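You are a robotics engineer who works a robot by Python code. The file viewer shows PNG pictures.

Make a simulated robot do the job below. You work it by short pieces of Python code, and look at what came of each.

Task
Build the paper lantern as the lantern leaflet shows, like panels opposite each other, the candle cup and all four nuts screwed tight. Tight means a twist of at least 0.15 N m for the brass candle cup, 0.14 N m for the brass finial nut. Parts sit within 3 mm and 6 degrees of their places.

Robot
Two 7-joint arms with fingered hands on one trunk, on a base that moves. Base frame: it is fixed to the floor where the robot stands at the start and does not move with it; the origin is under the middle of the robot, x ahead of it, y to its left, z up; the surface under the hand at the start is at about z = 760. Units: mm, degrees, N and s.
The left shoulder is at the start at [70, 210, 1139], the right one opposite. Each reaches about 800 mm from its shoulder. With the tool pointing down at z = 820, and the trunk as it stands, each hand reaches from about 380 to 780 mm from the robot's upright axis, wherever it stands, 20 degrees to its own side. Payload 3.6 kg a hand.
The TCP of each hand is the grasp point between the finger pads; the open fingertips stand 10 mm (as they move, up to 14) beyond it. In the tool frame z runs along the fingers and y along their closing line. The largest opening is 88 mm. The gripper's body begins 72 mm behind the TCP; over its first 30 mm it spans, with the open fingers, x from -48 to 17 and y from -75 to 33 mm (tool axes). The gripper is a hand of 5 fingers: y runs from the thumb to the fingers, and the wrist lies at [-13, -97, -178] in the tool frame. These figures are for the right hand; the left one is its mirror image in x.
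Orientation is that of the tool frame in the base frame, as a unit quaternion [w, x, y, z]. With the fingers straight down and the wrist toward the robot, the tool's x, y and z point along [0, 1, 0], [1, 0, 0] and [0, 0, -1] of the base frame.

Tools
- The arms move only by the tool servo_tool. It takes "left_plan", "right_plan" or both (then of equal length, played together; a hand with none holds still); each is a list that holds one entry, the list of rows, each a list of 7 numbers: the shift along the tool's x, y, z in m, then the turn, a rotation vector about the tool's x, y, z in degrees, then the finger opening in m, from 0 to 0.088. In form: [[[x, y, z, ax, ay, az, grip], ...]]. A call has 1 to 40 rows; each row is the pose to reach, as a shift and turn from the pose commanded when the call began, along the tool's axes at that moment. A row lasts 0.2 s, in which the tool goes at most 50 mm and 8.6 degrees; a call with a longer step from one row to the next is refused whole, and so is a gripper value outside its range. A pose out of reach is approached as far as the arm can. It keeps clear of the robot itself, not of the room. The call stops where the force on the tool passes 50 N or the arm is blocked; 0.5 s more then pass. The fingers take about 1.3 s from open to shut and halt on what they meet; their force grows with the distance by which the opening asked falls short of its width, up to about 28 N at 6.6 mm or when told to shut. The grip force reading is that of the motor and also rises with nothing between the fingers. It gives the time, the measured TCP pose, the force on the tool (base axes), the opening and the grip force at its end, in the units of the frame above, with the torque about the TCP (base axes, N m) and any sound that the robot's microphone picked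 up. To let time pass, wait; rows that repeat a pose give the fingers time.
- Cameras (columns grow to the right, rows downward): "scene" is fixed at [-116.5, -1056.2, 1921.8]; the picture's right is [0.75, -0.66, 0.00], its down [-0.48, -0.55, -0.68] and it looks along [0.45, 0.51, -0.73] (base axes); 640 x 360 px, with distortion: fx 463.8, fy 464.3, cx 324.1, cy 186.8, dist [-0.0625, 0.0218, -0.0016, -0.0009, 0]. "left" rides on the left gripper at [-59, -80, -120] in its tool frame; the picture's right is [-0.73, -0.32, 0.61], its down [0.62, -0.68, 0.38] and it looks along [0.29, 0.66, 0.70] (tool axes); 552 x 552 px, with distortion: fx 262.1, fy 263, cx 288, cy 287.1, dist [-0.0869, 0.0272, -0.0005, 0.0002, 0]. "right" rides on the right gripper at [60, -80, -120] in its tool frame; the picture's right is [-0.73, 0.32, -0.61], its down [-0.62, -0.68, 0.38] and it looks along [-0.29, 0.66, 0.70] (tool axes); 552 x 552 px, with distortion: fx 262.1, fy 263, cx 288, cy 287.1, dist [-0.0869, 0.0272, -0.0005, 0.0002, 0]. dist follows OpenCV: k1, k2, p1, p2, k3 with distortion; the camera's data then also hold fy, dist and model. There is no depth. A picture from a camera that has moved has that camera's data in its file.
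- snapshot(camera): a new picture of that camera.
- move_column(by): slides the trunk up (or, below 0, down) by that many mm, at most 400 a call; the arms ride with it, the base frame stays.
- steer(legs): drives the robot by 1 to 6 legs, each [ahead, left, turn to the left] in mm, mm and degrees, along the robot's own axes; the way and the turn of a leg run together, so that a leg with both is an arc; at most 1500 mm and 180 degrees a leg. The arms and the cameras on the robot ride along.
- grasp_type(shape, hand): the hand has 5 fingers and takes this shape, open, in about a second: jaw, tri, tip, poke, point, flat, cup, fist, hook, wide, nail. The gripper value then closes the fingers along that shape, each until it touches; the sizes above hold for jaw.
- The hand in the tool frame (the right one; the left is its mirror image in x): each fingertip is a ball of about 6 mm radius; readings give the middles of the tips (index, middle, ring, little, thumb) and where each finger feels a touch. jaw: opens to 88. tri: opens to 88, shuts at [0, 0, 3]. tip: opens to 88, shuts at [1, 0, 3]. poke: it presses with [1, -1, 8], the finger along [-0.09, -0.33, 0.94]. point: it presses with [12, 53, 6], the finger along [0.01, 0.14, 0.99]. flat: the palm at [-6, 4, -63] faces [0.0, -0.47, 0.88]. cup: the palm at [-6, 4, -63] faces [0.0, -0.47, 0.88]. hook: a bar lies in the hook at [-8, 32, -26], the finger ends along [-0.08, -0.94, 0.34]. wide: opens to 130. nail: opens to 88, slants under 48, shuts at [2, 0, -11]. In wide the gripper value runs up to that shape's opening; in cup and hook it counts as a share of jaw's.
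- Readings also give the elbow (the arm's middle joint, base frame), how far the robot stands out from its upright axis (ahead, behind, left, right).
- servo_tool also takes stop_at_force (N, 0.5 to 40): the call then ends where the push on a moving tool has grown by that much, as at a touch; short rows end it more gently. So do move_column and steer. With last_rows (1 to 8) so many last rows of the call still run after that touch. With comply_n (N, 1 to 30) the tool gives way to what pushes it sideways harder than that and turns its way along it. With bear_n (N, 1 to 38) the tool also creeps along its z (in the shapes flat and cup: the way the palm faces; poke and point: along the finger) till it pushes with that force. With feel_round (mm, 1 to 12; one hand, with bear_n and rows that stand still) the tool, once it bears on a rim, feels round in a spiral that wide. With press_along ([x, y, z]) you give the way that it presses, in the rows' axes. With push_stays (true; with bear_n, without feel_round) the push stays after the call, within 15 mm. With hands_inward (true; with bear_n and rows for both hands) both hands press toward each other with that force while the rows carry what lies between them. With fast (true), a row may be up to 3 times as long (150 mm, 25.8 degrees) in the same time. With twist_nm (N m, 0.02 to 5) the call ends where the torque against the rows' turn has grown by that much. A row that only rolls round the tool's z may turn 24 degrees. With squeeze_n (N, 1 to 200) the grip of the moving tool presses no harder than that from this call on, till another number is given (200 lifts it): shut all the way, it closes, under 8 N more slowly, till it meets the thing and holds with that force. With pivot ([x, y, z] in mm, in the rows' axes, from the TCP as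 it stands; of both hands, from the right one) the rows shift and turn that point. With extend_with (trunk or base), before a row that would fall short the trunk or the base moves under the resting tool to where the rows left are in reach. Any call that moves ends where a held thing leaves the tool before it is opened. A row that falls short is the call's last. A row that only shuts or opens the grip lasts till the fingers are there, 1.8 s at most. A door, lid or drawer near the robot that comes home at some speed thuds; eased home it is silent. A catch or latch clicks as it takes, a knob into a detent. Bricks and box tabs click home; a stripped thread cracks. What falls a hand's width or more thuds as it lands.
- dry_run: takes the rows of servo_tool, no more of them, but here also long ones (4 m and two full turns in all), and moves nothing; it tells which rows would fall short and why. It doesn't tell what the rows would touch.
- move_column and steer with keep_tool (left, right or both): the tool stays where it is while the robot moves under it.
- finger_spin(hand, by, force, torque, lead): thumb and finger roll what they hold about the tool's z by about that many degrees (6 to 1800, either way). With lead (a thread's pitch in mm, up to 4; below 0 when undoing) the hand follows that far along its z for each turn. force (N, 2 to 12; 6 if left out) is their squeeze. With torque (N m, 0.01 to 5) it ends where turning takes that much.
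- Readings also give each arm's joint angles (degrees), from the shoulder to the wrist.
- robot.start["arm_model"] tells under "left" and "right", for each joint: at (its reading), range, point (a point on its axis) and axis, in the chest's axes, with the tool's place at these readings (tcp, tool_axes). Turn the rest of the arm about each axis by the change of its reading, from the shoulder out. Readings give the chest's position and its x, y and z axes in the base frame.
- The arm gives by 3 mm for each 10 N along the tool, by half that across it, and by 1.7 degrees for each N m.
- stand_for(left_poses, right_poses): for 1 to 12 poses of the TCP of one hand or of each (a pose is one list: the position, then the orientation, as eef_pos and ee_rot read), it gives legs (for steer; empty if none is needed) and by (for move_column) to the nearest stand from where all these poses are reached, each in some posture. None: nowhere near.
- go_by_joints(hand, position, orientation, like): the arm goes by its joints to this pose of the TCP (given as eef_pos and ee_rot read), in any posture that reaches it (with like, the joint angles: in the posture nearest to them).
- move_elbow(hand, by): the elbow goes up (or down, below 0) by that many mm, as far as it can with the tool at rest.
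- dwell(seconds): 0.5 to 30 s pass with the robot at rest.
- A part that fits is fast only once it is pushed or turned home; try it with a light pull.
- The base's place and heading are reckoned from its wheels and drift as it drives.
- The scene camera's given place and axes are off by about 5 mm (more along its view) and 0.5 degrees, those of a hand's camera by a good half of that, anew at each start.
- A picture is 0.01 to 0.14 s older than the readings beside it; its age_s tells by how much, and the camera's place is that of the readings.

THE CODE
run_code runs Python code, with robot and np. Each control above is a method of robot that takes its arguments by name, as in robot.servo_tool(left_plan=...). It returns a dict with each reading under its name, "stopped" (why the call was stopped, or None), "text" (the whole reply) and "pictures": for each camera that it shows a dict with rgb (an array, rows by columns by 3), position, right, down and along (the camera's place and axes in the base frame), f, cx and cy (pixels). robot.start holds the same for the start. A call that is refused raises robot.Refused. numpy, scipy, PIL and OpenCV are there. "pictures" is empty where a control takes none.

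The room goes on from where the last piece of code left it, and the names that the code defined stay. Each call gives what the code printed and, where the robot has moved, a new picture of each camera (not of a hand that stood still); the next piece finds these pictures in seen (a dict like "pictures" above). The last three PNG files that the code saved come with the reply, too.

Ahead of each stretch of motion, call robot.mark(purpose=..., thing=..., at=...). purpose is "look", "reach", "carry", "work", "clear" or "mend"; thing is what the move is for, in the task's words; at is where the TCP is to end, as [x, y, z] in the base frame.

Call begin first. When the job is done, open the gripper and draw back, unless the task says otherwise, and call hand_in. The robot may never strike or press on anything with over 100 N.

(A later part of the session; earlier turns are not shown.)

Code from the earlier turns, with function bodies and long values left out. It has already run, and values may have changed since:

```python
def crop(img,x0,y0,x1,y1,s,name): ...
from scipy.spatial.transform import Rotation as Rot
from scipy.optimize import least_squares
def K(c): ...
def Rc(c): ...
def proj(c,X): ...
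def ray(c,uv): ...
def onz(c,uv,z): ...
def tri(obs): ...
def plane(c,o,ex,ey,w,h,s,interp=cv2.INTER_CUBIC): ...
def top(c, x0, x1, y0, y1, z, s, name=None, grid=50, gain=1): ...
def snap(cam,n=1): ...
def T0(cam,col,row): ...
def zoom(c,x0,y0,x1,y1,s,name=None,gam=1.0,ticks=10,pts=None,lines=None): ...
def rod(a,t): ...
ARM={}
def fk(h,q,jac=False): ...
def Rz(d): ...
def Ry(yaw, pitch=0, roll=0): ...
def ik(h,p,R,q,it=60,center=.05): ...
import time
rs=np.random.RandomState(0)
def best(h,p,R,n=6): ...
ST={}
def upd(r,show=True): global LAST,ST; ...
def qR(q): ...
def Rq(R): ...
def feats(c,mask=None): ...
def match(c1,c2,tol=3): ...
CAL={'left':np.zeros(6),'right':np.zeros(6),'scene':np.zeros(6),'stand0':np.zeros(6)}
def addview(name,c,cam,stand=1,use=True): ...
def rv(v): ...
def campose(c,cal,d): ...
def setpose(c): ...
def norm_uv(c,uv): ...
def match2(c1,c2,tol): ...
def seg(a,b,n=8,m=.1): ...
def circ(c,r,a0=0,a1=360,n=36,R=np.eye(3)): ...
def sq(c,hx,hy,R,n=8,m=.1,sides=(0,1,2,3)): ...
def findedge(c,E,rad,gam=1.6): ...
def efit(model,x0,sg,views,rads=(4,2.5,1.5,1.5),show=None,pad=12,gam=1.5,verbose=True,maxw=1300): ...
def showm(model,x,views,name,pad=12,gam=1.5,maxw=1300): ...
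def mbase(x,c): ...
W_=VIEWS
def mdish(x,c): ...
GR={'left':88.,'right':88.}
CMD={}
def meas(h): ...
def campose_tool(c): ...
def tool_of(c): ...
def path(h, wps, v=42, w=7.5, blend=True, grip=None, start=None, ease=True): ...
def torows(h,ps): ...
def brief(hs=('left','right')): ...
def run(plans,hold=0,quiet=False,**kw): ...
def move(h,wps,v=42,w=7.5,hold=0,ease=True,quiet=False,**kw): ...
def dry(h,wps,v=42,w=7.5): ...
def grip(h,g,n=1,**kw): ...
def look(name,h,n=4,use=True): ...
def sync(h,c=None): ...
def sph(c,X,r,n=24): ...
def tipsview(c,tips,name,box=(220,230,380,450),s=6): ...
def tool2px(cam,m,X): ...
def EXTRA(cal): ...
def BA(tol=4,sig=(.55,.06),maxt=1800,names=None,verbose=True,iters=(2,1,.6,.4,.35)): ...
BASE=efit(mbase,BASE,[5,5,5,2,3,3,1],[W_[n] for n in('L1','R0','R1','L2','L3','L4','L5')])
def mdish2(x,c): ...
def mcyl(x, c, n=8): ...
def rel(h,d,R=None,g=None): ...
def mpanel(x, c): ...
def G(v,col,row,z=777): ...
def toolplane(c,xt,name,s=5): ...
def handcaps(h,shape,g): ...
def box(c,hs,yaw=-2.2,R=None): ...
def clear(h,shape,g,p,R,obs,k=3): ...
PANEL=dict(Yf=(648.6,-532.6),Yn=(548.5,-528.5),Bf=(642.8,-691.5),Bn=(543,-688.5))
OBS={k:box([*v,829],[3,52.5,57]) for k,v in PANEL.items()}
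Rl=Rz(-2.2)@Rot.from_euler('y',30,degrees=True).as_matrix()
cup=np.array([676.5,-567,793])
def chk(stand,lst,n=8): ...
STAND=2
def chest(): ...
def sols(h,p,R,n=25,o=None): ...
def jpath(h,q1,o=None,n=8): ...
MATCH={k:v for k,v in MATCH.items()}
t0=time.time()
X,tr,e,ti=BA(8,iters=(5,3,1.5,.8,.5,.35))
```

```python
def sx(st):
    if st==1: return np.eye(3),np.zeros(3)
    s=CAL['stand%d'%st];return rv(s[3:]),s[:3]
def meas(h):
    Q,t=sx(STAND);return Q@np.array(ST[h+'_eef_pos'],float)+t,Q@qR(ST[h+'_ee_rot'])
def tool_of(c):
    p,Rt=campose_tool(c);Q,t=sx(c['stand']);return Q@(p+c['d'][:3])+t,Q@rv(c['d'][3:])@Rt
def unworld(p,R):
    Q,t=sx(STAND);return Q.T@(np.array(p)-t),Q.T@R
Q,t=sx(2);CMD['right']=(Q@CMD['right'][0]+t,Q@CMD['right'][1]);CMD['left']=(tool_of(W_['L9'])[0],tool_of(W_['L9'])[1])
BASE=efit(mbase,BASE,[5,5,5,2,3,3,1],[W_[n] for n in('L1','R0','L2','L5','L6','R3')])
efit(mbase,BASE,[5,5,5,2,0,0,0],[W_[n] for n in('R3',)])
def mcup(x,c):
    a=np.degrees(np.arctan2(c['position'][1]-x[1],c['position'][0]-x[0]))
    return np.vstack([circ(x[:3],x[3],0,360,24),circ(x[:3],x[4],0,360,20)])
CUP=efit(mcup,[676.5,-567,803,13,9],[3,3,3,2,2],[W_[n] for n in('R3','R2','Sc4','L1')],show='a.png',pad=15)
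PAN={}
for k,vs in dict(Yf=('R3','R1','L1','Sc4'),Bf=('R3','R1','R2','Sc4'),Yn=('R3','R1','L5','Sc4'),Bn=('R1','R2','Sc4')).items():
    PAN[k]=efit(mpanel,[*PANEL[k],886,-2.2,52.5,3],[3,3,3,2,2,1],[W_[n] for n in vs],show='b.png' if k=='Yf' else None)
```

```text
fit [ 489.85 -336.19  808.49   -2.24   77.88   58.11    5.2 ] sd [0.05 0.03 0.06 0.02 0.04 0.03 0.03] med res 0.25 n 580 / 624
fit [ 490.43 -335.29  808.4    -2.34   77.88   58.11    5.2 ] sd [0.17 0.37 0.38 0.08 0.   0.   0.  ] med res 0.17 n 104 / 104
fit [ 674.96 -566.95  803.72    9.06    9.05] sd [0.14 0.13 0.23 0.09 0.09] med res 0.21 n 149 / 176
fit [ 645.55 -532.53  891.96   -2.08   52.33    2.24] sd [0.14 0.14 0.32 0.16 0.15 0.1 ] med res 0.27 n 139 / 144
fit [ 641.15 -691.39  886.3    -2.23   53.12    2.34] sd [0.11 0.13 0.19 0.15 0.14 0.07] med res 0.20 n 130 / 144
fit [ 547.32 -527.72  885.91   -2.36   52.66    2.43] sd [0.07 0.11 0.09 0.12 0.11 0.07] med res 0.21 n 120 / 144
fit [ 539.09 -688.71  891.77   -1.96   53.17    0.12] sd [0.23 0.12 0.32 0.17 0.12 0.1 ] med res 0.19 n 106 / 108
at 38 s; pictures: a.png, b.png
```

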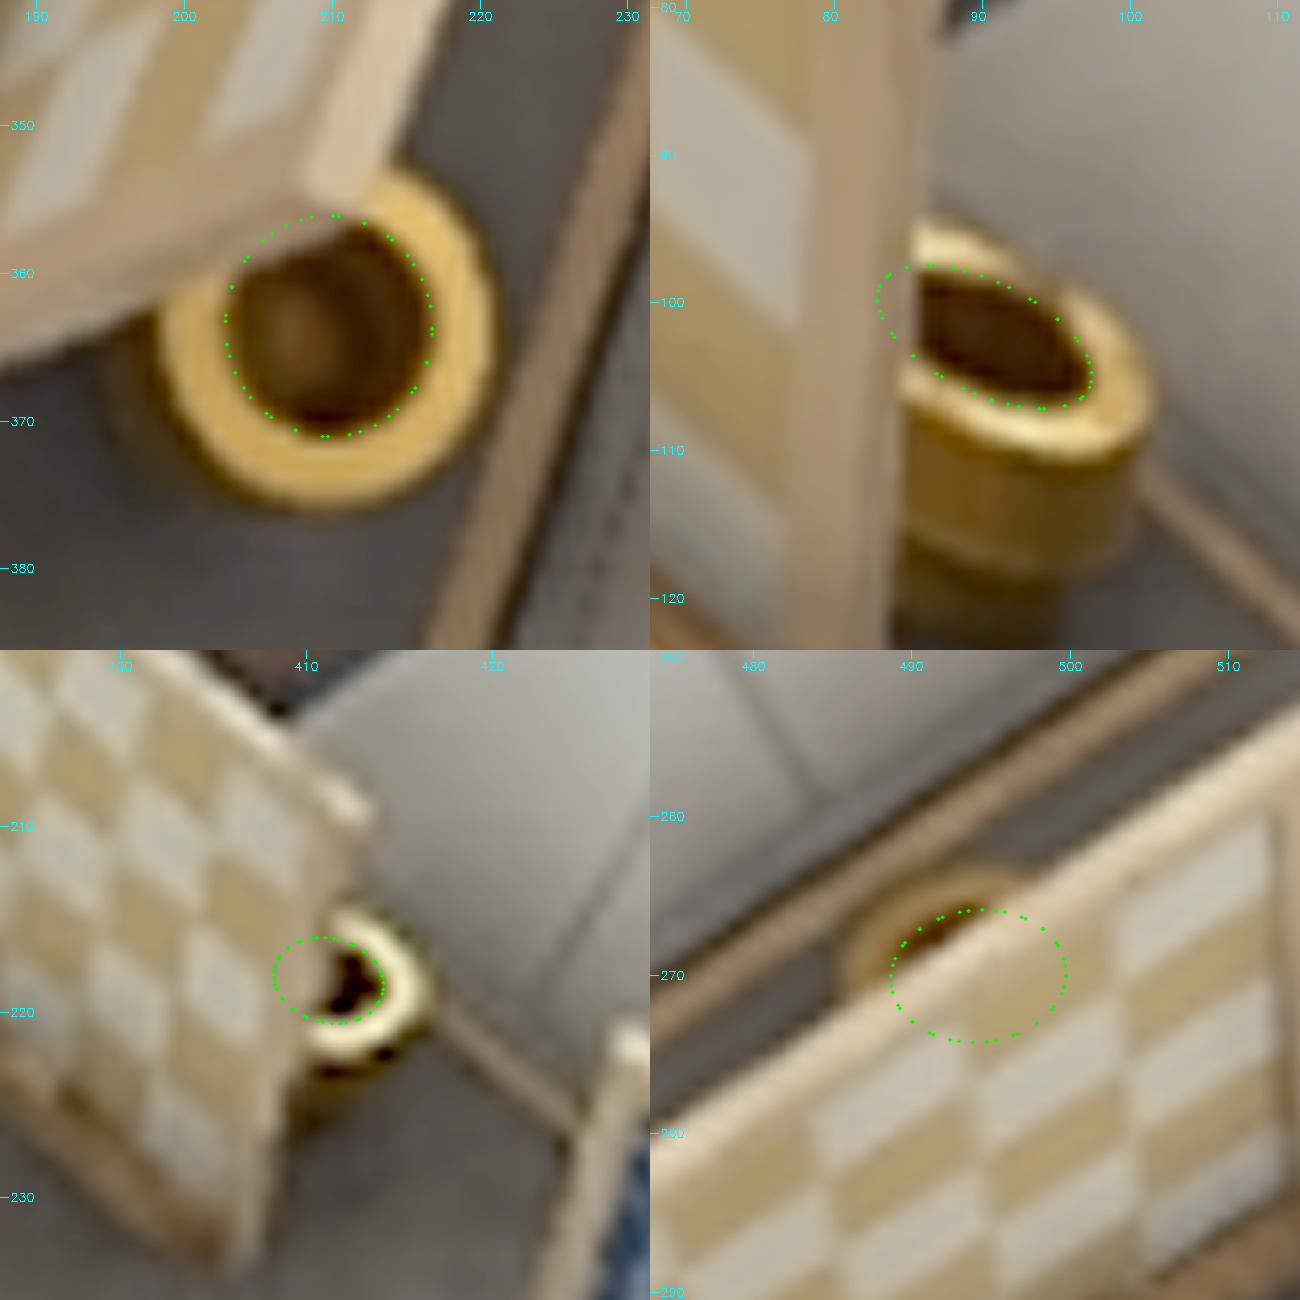

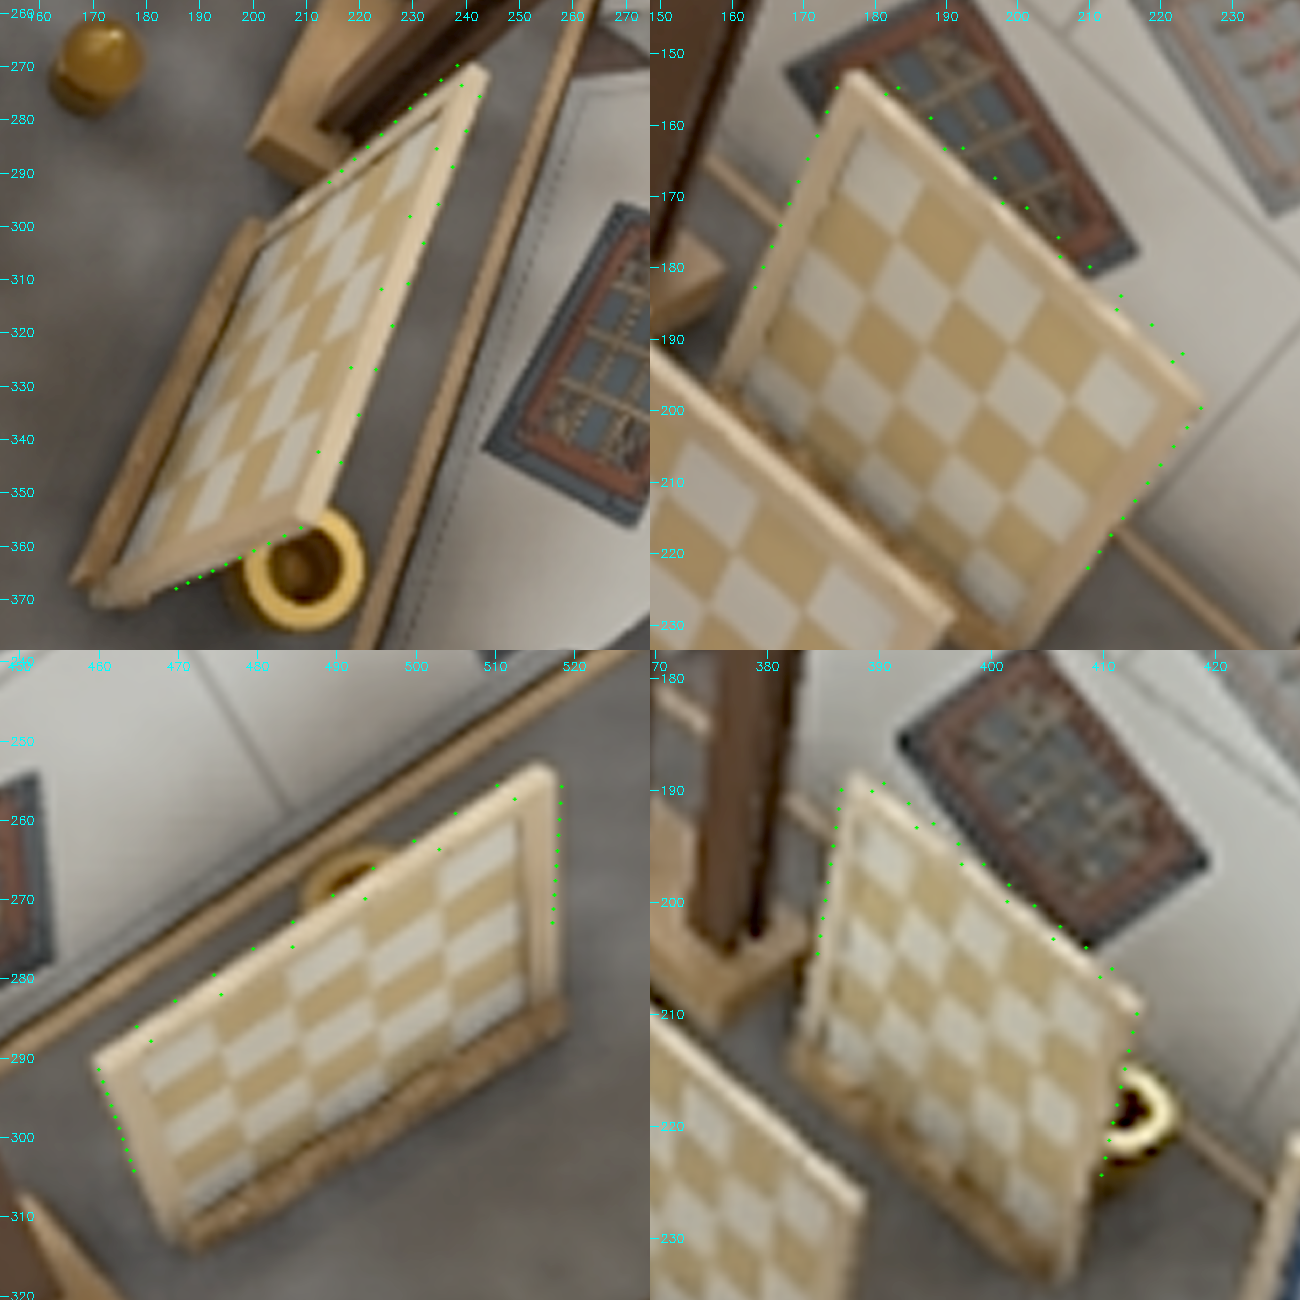

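```python
CUP=efit(mcup,[675,-567,803.7,14.5,9.1],[3,3,3,1,1],[W_[n] for n in('R3','R2','Sc4','L1')],rads=(1.5,1.2,1.2))
for k,vs in dict(Yf=('R3','R1','L1','Sc4'),Bf=('R3','R1','R2','Sc4'),Yn=('R3','R1','L5','Sc4'),Bn=('R1','R2','Sc4')).items():
    PAN[k]=efit(mpanel,[*PANEL[k],886,-2.2,52.7,2.4],[3,3,.3,1,.2,.1],[W_[n] for n in vs],rads=(2.5,1.5,1.2))
    OBS[k]=box([PAN[k][0],PAN[k][1],829],[2.6,53,57])
m=(X[:,0]>715)&(X[:,0]<880)&(X[:,1]<-380)&(X[:,1]>-740)&(X[:,2]>790)&(X[:,2]<1020)
A=np.c_[np.ones(m.sum()),X[m,1]+567,X[m,2]-772];s=least_squares(lambda k:A@k-X[m,0],[714,0,.577],loss='cauchy');print(m.sum(),s.x)
OBS['leaf']=box(np.array([s.x[0],-567,772])+Rl@[2,0,150],[2,700,150],R=Rl)
cup=np.array([CUP[0],CUP[1],798.5])
for yaw in (80,85,90,95): print(yaw,clear('right','tip',40,cup,Ry(yaw),OBS),sols('right',cup,Ry(yaw),10)[:1])
def cupprof(x,c):
    a=np.degrees(np.arctan2(c['position'][1]-CUP[1],c['position'][0]-CUP[0]))
    return np.vstack([circ([CUP[0],CUP[1],z],r,a-90,a+90,14) for z,r in x])
showm(cupprof,[(803.7,14.5),(786,14.5),(772.5,10)],[W_['R2'],W_['Sc4']],'a.png',gam=2)
```

```text
fit [ 675.   -567.02  803.72   14.19    9.04] sd [0.13 0.11 0.22 0.08 0.09] med res 0.16 n 133 / 176
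fit [ 647.23 -532.38  886.32   -2.18   52.72    2.46] sd [0.12 0.17 0.2  0.14 0.13 0.07] med res 0.19 n 129 / 144
fit [ 641.13 -691.87  886.25   -2.2    52.64    2.39] sd [0.11 0.14 0.16 0.14 0.12 0.06] med res 0.16 n 120 / 144
fit [ 547.29 -527.72  885.93   -2.36   52.69    2.41] sd [0.07 0.11 0.08 0.12 0.1  0.06] med res 0.22 n 116 / 144
fit [ 540.52 -688.12  886.82   -2.46   52.54    2.48] sd [0.2  0.14 0.24 0.18 0.12 0.07] med res 0.16 n 102 / 108
352 [718.8    0.04   0.58]
80 [(7.1, 'Yf', 'palm'), (18.1, 'Bf', 'flange'), (23.5, 'leaf', 'f3')] [(22, [69, 17, -82, 41, -69, 59, 110], [402, -752, 1053])]
85 [(8.4, 'Yf', 'palm'), (21.4, 'Bf', 'flange'), (24.5, 'leaf', 'f3')] [(25, [80, 12, -120, 34, -26, 56, 93], [417, -728, 1091])]
90 [(6.8, 'Yf', 'palm'), (25.2, 'Bf', 'flange'), (25.7, 'leaf', 'f3')] [(16, [75, 9, -103, 24, 138, -65, -90], [414, -708, 1071])]
95 [(5.3, 'Yf', 'palm'), (26.6, 'Bf', 'cam'), (27.1, 'leaf', 'f3')] []
at 38 s; pictures: a.png
```

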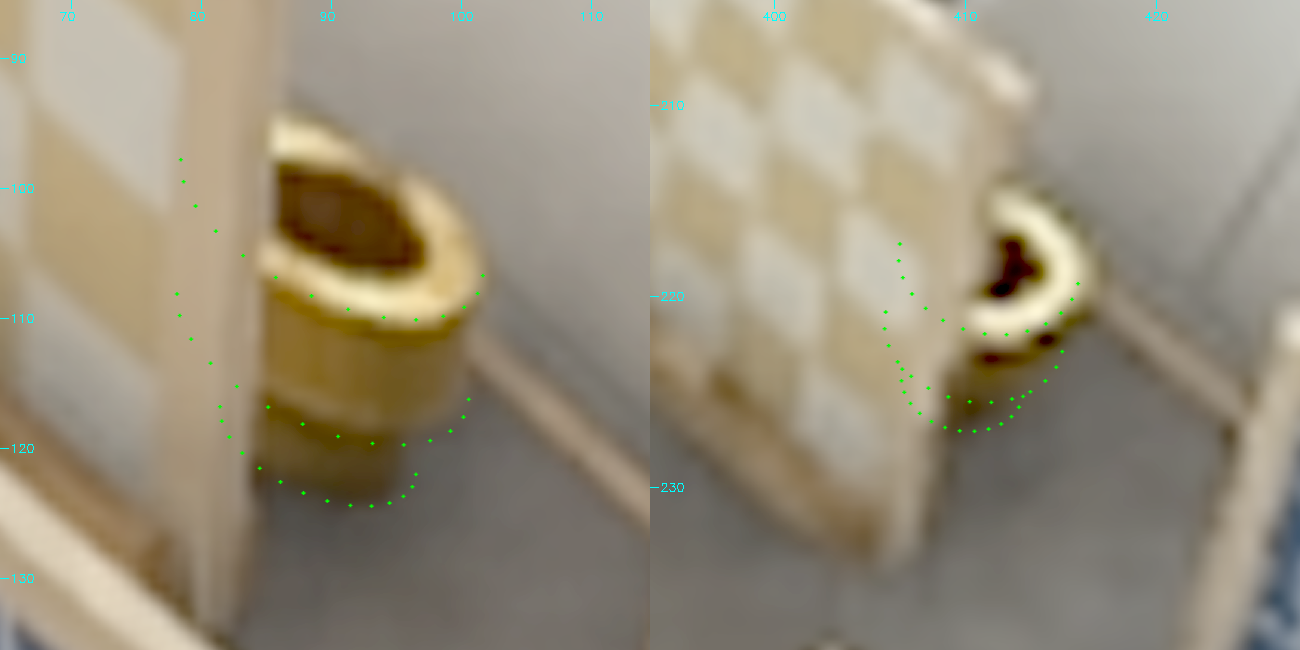

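```python
wp=[([679,-567,915],Ry(84),42),([679,-567,850],Ry(84),42)]
r=dry('right',wp+[(cup,Ry(84),42)],v=25)
if 'every row' in r['text']:
    move('right',wp,v=22,hold=1)
    c=look('R4','right');print(tool_of(c)[0],ST['right_fingertips'])
    efit(mcup,CUP,[3,3,.1,0,0],[c],rads=(3,2,1.2),show='a.png',pad=70)
    efit(mpanel,PAN['Yf'],[3,3,.1,1,0,0],[c],rads=(3,2,1.2))
```

```text
10 every row is in reach
right fingertips at the last pose, as now bent (base frame): [[680.0, -521.0, 796.0], [682.0, -573.0, 837.0], [696.0, -577.0, 844.0], [704.0, -579.0, 850.0], [670.0, -619.0, 798.0]]
t 40.0 stopped: None {}
right pos [ 679.07 -566.97  848.86] dcmd [ 0.07  0.03 -1.14] drot [ 0.11 -0.13 -0.15] F [0.6, 0.1, -0.9] M [0.02, -0.03, -0.02] w 40.2 gf 0.1 
   q [76.2, 19.2, -88.4, 44.3, 118.4, -61.9, -70.8] elbow [409.7, -764.2, 1091.2]
  | right joints allow a turn about the tool's z of: [40.0, -10.0]
[ 680.31 -564.03  849.2 ] [[1.0, 27.4, 4.1], [-7.6, -3.3, -40.1], [-20.4, -6.0, -47.0], [-31.8, -7.4, -51.6], [-0.2, -26.8, 3.4]]
fit [ 675.41 -564.18  803.74   14.19    9.04] sd [0.08 0.09 0.1  0.   0.  ] med res 0.19 n 44 / 44
fit [ 647.52 -531.58  886.31   -2.43   52.72    2.46] sd [0.07 0.27 0.1  0.09 0.   0.  ] med res 0.11 n 26 / 36
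at 40 s; pictures: scene, right, a.png
```

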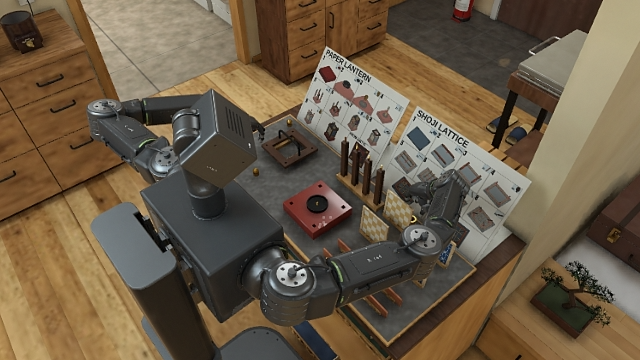

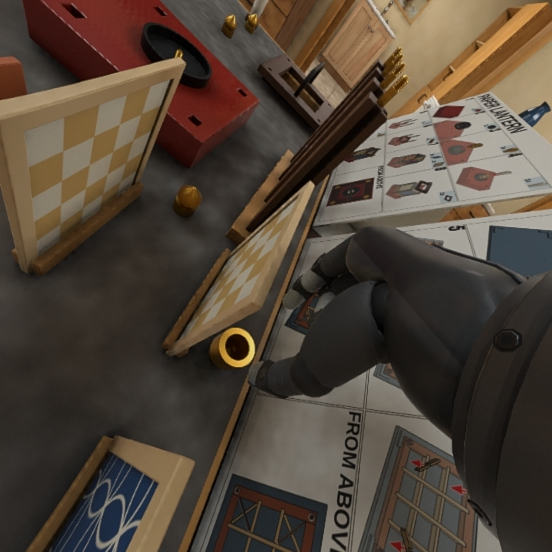

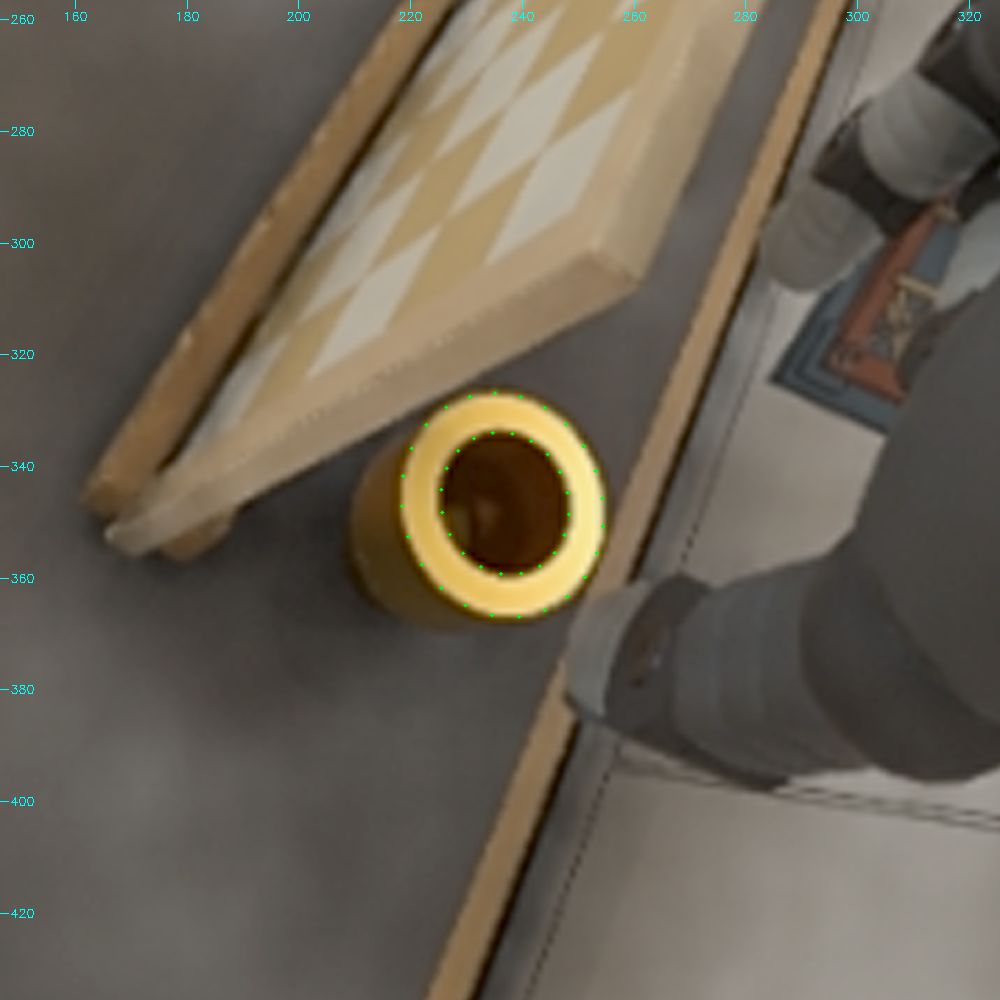

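```python
move('right',[rel('right',[-2.5,-.2,-32]),rel('right',[-4.5,-.2,-50])],v=5,ease=False,stop_at_force=3)
c=look('R5','right');p,R=tool_of(c)
x=efit(mcup,CUP,[3,3,.1,0,0],[c],rads=(5,3,2,1.2),show='a.png',pad=50);print(p,R.T@(x[:3]-p))
x=efit(mcup,x,[3,3,3,0,0],[c],rads=(2,1.2));print(R.T@(x[:3]-p))
```

```text
t 42.7 stopped: None {}
right pos [ 674.07 -567.76  798.96] dcmd [-0.43 -0.56 -1.04] drot [-0.   -0.12 -0.15] F [0.0, 0.3, 0.4] M [-0.01, -0.02, 0.02] w 40.2 gf 0.0 
   q [70.8, 16.0, -86.5, 37.2, 117.6, -60.4, -76.9] elbow [405.7, -746.7, 1061.9]
  | right joints allow a turn about the tool's z of: [30.0, 0.0]
fit [ 674.46 -566.08  803.7    14.19    9.04] sd [0.11 0.11 0.1  0.   0.  ] med res 0.34 n 38 / 44
[ 675.13 -567.67  799.29] [ 0.82  1.51 -4.41]
fit [ 674.86 -565.53  802.89   14.19    9.04] sd [0.3  0.35 0.51 0.   0.  ] med res 0.27 n 38 / 44
[ 0.49  2.1  -3.59]
at 43 s; pictures: scene, right, a.png
```

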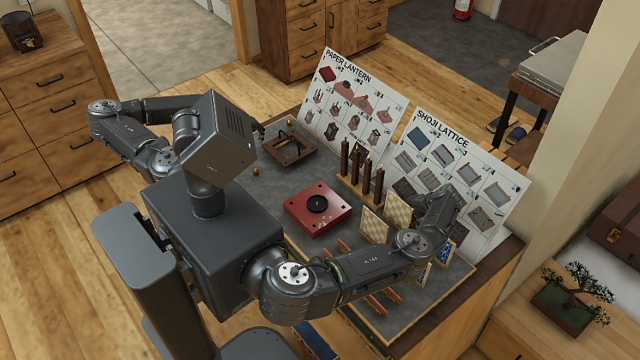

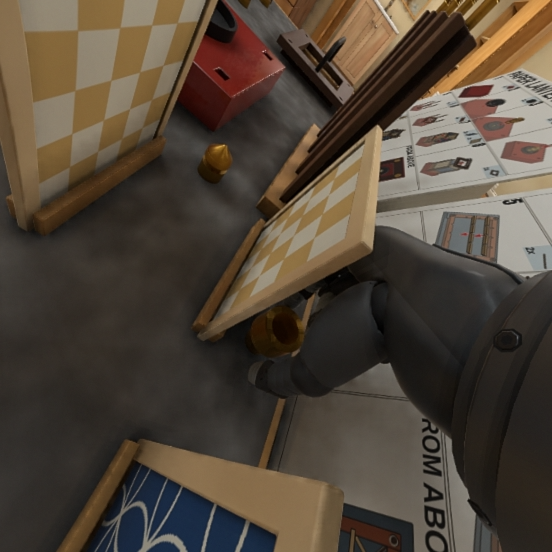

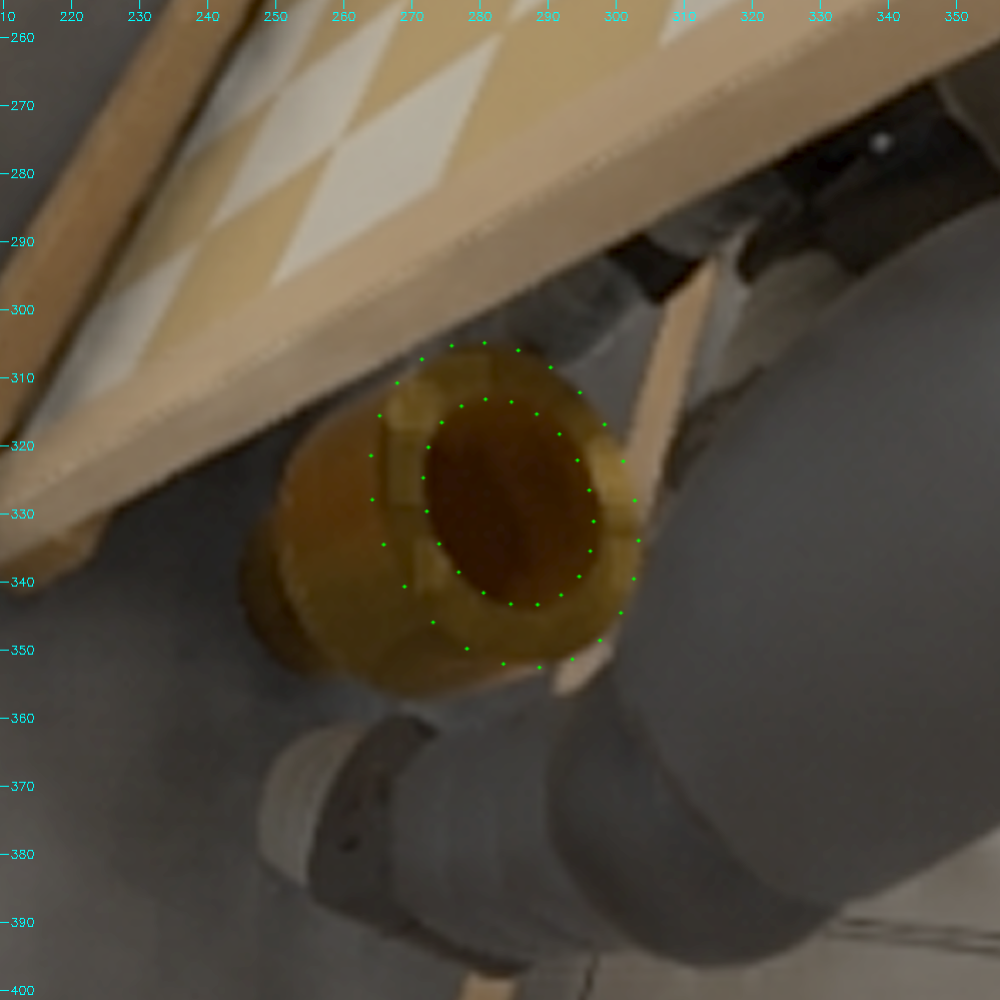

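```python
grip('right',15,squeeze_n=10)
print(ST['right_fingertips'])
if 22<ST['right_width']<32:
    robot.mark(purpose='carry',thing='candle cup',at=[489,-336,845])
    move('right',[rel('right',[3,0,14]),rel('right',[3.5,0,135])],v=16,quiet=False)
    if not LAST['stopped']:
        wp=[([570,-525,942],Ry(78)),([505,-405,918],Ry(68)),([489,-338,856],Ry(62))]
        r=dry('right',wp)
        if 'every row' in r['text']:
            move('right',wp,v=32,hold=1)
            c=look('R6','right')
```

```text
t 44.0 stopped: None {}
right pos [ 673.97 -567.76  798.56] dcmd [-0.53 -0.56 -1.44] drot [-0.   -0.12 -0.15] F [0.0, -0.8, 0.2] M [0.01, -0.01, 0.02] w 22.6 gf 9.8 
   q [70.8, 16.0, -86.5, 37.3, 117.6, -60.4, -76.9] elbow [404.8, -747.4, 1062.8]
  | left_mean force: [0.12, 0.06, 0.07]
  | right_mean force: [0.08, -0.08, -0.01]
  | right_touch: [[0.2, 13.9, 3.2], -, -, -, [1.2, -12.0, 1.6]]
  | right joints allow a turn about the tool's z of: [30.0, 0.0]
[[1.1, 17.8, 3.4], [-7.4, -3.6, -44.8], [-20.3, -6.2, -50.6], [-29.7, -7.0, -56.0], [0.6, -16.3, 2.8]]
t 46.6 stopped: None {}
right pos [ 677.86 -566.27  934.46] dcmd [-0.14  0.93 -0.54] drot [-0.   -0.12 -0.15] F [0.2, -1.0, -1.0] M [-0.02, -0.01, 0.01] w 22.1 gf 9.9 
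   q [83.6, 23.4, -86.3, 52.8, 116.7, -67.0, -61.9] elbow [411.1, -787.9, 1130.9]
  | right_touch: [[0.1, 13.5, 2.9], -, -, -, [1.1, -13.1, 1.5]]
  | right joints allow a turn about the tool's z of: [160.0, -10.0]
10 every row is in reach
right fingertips at the last pose, as now bent (base frame): [[496.0, -325.0, 852.0], [494.0, -346.0, 906.0], [505.0, -355.0, 911.0], [514.0, -359.0, 915.0], [481.0, -356.0, 854.0]]
t 49.7 stopped: None {}
right pos [ 491.17 -338.52  855.66] dcmd [ 2.17 -0.52 -0.34] drot [ 0.12 -0.04 -0.2 ] F [-0.4, -0.7, -1.3] M [0.04, -0.04, 0.02] w 22.1 gf 10.4 
   q [82.9, 9.4, -104.8, 96.6, 57.1, -43.6, 40.3] elbow [420.5, -713.1, 1111.6]
  | right_touch: [[0.6, 14.3, 3.0], -, -, -, [1.0, -13.2, 2.6]]
  | right joints allow a turn about the tool's z of: [90.0, -90.0]
at 50 s; pictures: scene, right
```

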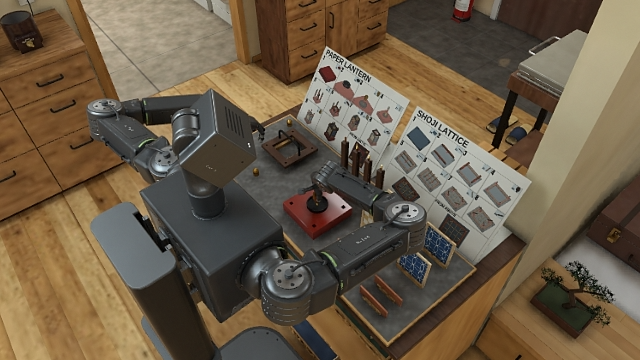

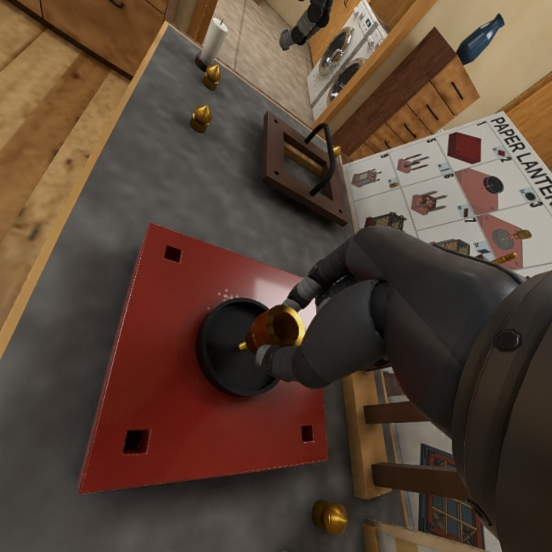

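```python
c=W_['R6'];p,R=tool_of(c)
b=efit(mbase,BASE,[3,3,3,1,0,0,0],[c],rads=(5,3,2,1.2))
def mcup3(x,c):
    # x: top centre xyz, tilt x,y ; r_top, h_top, r_foot, h
    Rr=rv([x[3],x[4],0]);o=np.array(x[:3]);v=Rr.T@(c['position']-o);a=np.degrees(np.arctan2(v[1],v[0]));u=Rr@Rz(a)@[0,1,0];z=Rr[:,2]
    return np.vstack([circ(o,x[5],a+70,a+290,16,Rr),circ(o,9.1,0,360,20,Rr),circ(o-z*x[6],x[5],a-85,a+10,8,Rr),circ(o-z*x[8],x[7],a-70,a+20,8,Rr),seg(o-u*x[5]-z*2,o-u*x[5]-z*x[6],5)])
x=efit(mcup3,np.r_[p+R@[.7,.6,-4.6],0,0,14.2,16,9,31],[2,2,.7,4,4,.3,2,1,1],[c],rads=(3,2,1.2),show='a.png',pad=25,gam=1.6)
foot=x[:3]-rv([x[3],x[4],0])[:,2]*x[8];print(R.T@(x[:3]-p),R.T@(foot-p),'foot',foot,'stud',b[:3])
l=look('L10','left',use=False);zoom(l,430,0,552,140,8,'b.png',1.5)
```

```text
fit [ 489.95 -335.11  809.31   -2.21   77.88   58.11    5.2 ] sd [0.05 0.05 0.12 0.04 0.   0.   0.  ] med res 0.21 n 87 / 104
fit [ 490.49 -335.49  862.36    0.1     0.07   14.04   14.97    8.63   32.24] sd [0.44 0.25 0.6  0.51 0.63 0.11 0.44 0.47 0.77] med res 0.20 n 54 / 57
[ 1.16  1.32 -5.98] [ 1.1   1.26 26.26] foot [ 490.45 -335.44  830.12] stud [ 489.95 -335.11  809.31]
at 50 s; pictures: a.png, b.png
```

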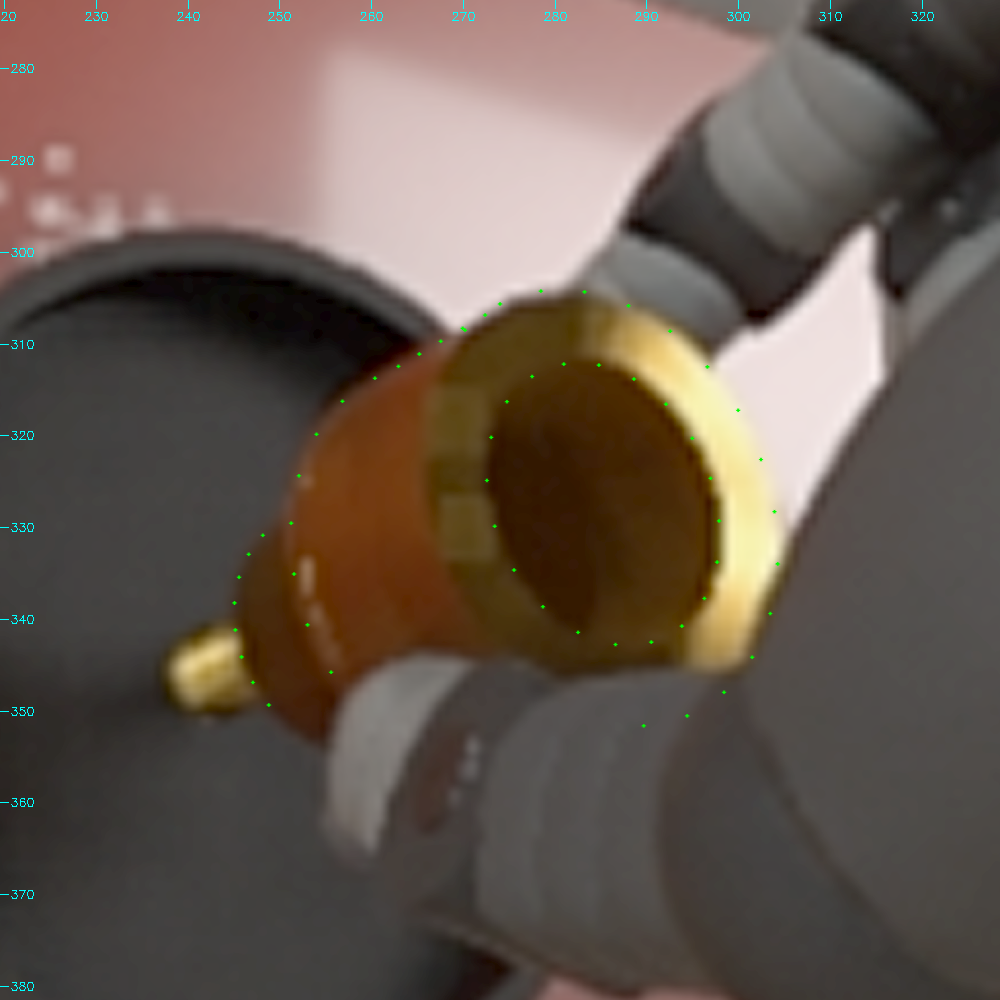

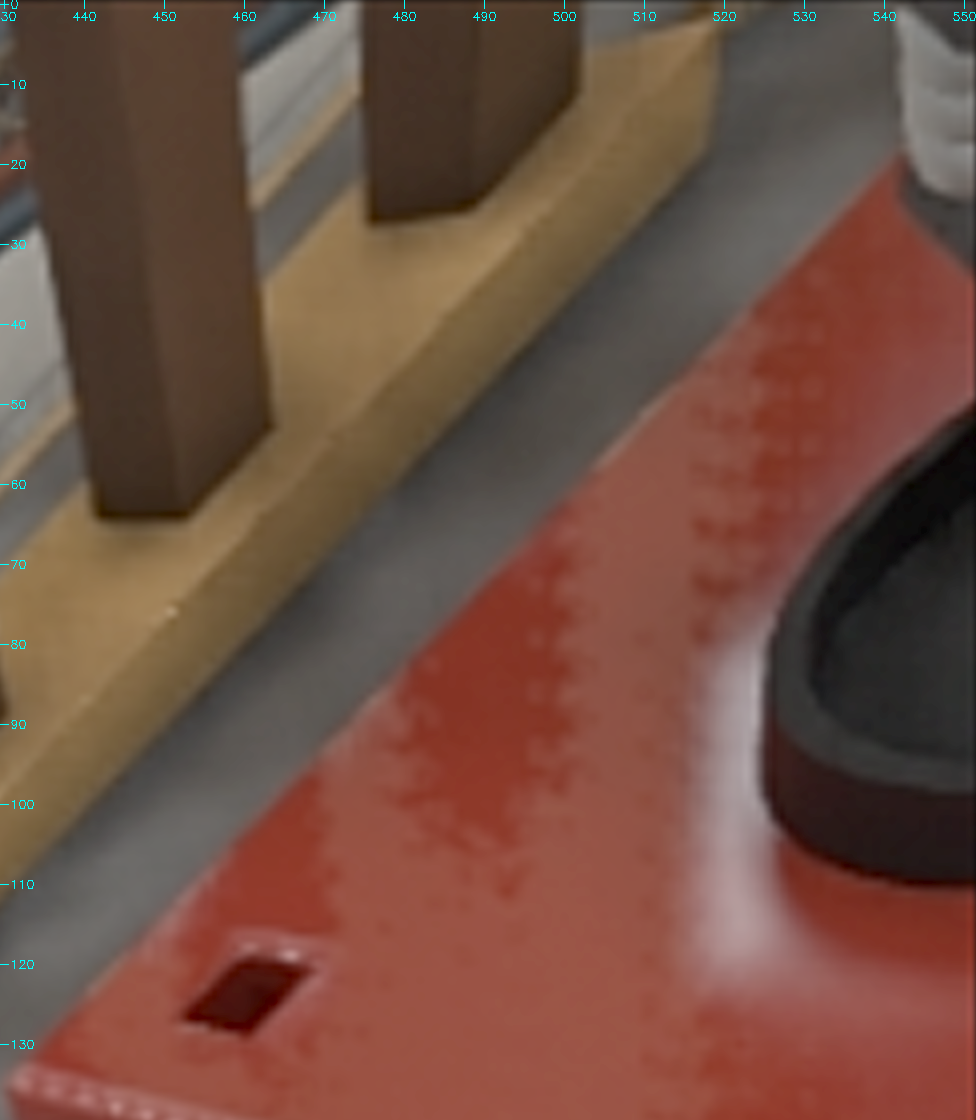

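```python
robot.mark(purpose='work',thing='candle cup',at=[489,-336,838])
move('right',[rel('right',[-.5,.3,-4]),rel('right',[-.5,.3,-20])],v=2,ease=False,stop_at_force=2.5)
def cupstate(name,show='a.png',x0=None):
    c=look(name,'right',use=False);p,R=tool_of(c)
    b=efit(mbase,BASE,[3,3,3,1,0,0,0],[c],rads=(5,3,2,1.2),verbose=False)
    x=efit(mcup3,np.r_[p+R@[1.1,1.3,-5.8] if x0 is None else b[:3]+x0,0,0,14.04,15,8.63,32],[2,2,1.5,4,4,0,0,0,0],[c],rads=(3,2,1.2),show=show,pad=25,gam=1.6)
    foot=x[:3]-rv([x[3],x[4],0])[:,2]*x[8];print('in tool',R.T@(x[:3]-p),'foot-base',foot-b[:3],'tcp-base',p-b[:3]);return foot-b[:3]
cupstate('R7')
```

```text
cmd was [ 488.5 -337.7  836. ]
t 51.7 stopped: stopped in row 7 (right hand): the force on the tool changed by as much as was asked; the commanded pose now lies on the row's line, as far along as the tool got {}
right pos [ 487.47 -337.02  847.96] dcmd [0. 0. 0.] drot [ 0.23 -0.06 -0.2 ] F [0.5, 0.2, 1.1] M [0.0, 0.0, 0.01] w 22.1 gf 10.4 
   q [82.8, 9.1, -106.1, 96.5, 55.8, -42.6, 41.7] elbow [422.1, -710.3, 1113.3]
  | right_touch: [[1.2, 14.4, 2.9], -, -, -, [0.5, -12.3, 2.3]]
  | right joints allow a turn about the tool's z of: [90.0, -90.0]
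  | stopped in row 7 (right hand): the force on the tool changed by as much as was asked; the commanded pose now lies on the row's line, as far along as the tool got
fit [ 487.25 -335.14  855.     -0.63   -0.72   14.04   15.      8.63   32.  ] sd [0.3  0.2  0.42 0.37 0.27 0.   0.   0.   0.  ] med res 0.21 n 53 / 57
in tool [ 1.85  0.59 -7.36] foot-base [-2.52 -0.97 13.93] tcp-base [-1.58 -1.99 38.56]
at 52 s; pictures: scene, right, a.png
```

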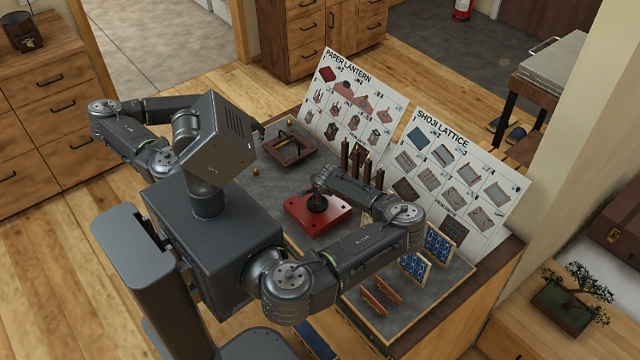

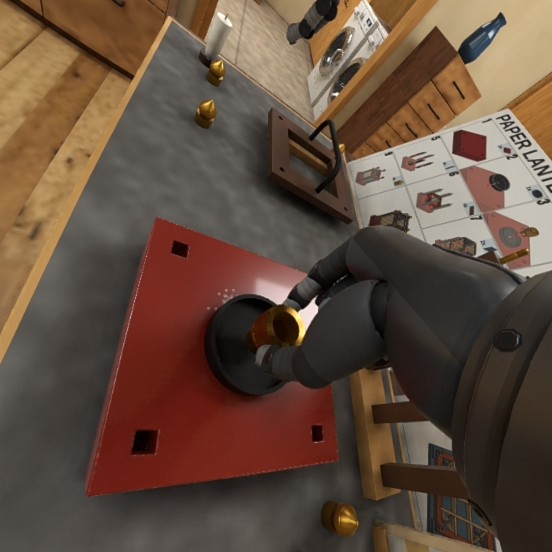

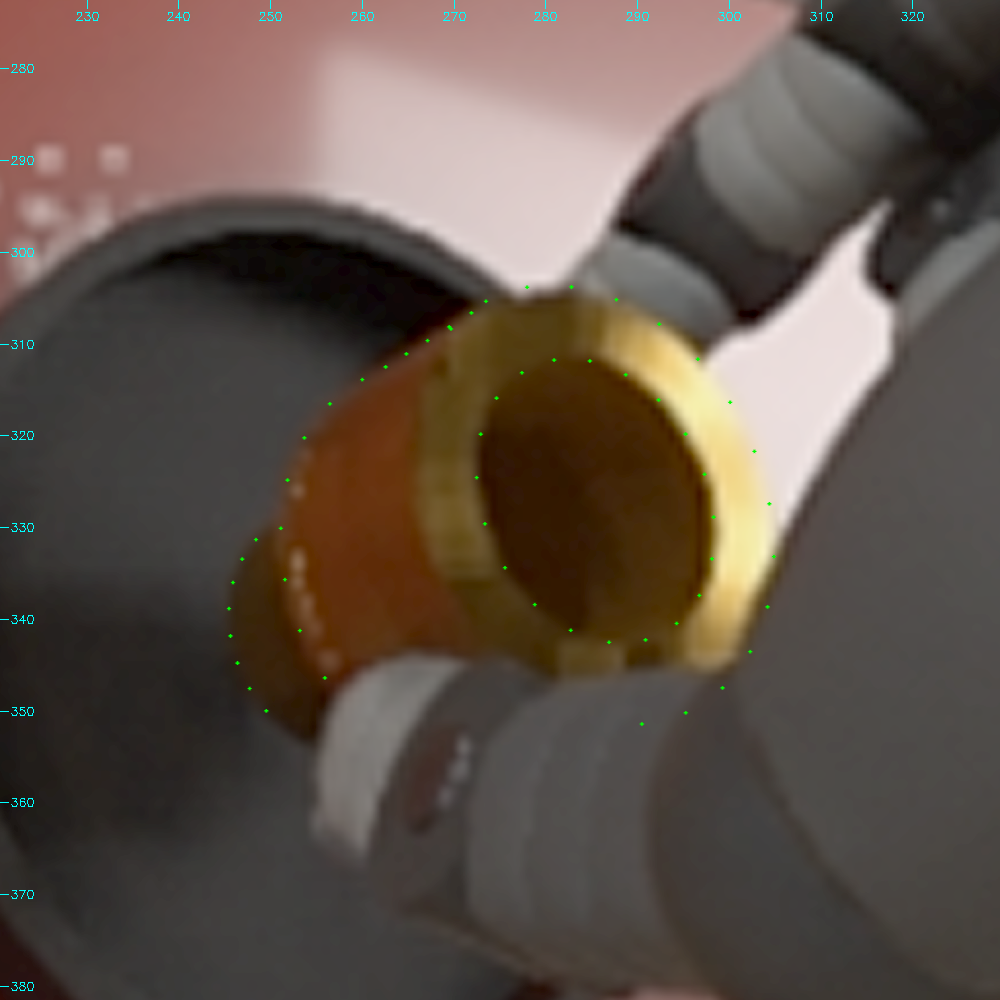

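```python
def run(plans,hold=0,quiet=False,**kw):
    n=max(len(p) for p in plans.values())+hold
    plans={h:p+[p[-1]]*(n-len(p)) for h,p in plans.items()}
    for i in range(0,n,40):
        part={h:p[i:i+40] for h,p in plans.items()}
        r=upd(robot.servo_tool(**{h+'_plan':[torows(h,p)] for h,p in part.items()},**kw),False)
        for h,p in part.items():
            old=CMD[h];GR[h]=p[-1][2];CMD[h]=(p[-1][0],p[-1][1]);m,Rm=meas(h)
            if r['stopped']:
                import re
                k=re.search(r'row (\d+)',r['stopped']);k=int(k.group(1)) if k else len(p)
                P=[old+(GR[h],)]+p[:k];bb=(1e9,)
                for a,b in zip(P[:-1],P[1:]):
                    d=b[0]-a[0];t=np.clip((m-a[0])@d/(d@d),0,1) if d@d>1e-6 else 1
                    e=np.linalg.norm(a[0]+t*d-m)+np.degrees(Rot.from_matrix(Rm@b[1].T).magnitude())
                    if e<=bb[0]: bb=(e,a[0]+t*d,b[1],b[2])
                CMD[h]=(bb[1],bb[2]) if bb[0]<5 else (m,Rm);GR[h]=bb[3]
            elif 'feel_round' in kw or 'comply_n' in kw: CMD[h]=(m,CMD[h][1])
            elif 'bear_n' in kw:
                z=CMD[h][1][:,2];CMD[h]=(CMD[h][0]+z*((m-CMD[h][0])@z),CMD[h][1])
        if r['stopped']:break
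    if not quiet: brief(list(plans))
    return r
CMD['right']=(np.array([488.5,-337.7,847.9]),Ry(62))
run({'right':[rel('right',[1,.1,1.5]),rel('right',[1.9,.3,1.5]),rel('right',[1.9,.3,0])]+[rel('right',[1.9,.3,-1.5*i]) for i in range(1,8)]},stop_at_force=2.5)
cupstate('R8')
```

```text
t 53.9 stopped: stopped in row 8 (right hand): the force on the tool changed by as much as was asked; the commanded pose now lies on the row's line, as far along as the tool got {}
right pos [ 489.87 -336.32  842.66] dcmd [-0.53  1.08  0.  ] drot [ 0.23 -0.06 -0.2 ] F [1.6, 2.2, -0.2] M [0.05, 0.0, -0.03] w 21.9 gf 9.9 
   q [82.1, 9.1, -106.3, 95.8, 55.4, -42.1, 41.3] elbow [421.3, -714.9, 1109.3]
  | right_touch: [[1.0, 14.6, 3.5], -, -, -, [2.0, -11.6, 2.0]]
  | right joints allow a turn about the tool's z of: [90.0, -90.0]
  | stopped in row 8 (right hand): the force on the tool changed by as much as was asked; the commanded pose now lies on the row's line, as far along as the tool got
fit [ 488.95 -334.97  849.5    -0.09   -0.72   14.04   15.      8.63   32.  ] sd [0.28 0.18 0.39 0.43 0.35 0.   0.   0.   0.  ] med res 0.19 n 51 / 57
in tool [ 2.09  0.55 -7.4 ] foot-base [-1.02 -0.59  8.55] tcp-base [ 0.16 -1.99 33.15]
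at 54 s; pictures: scene, right, a.png
```

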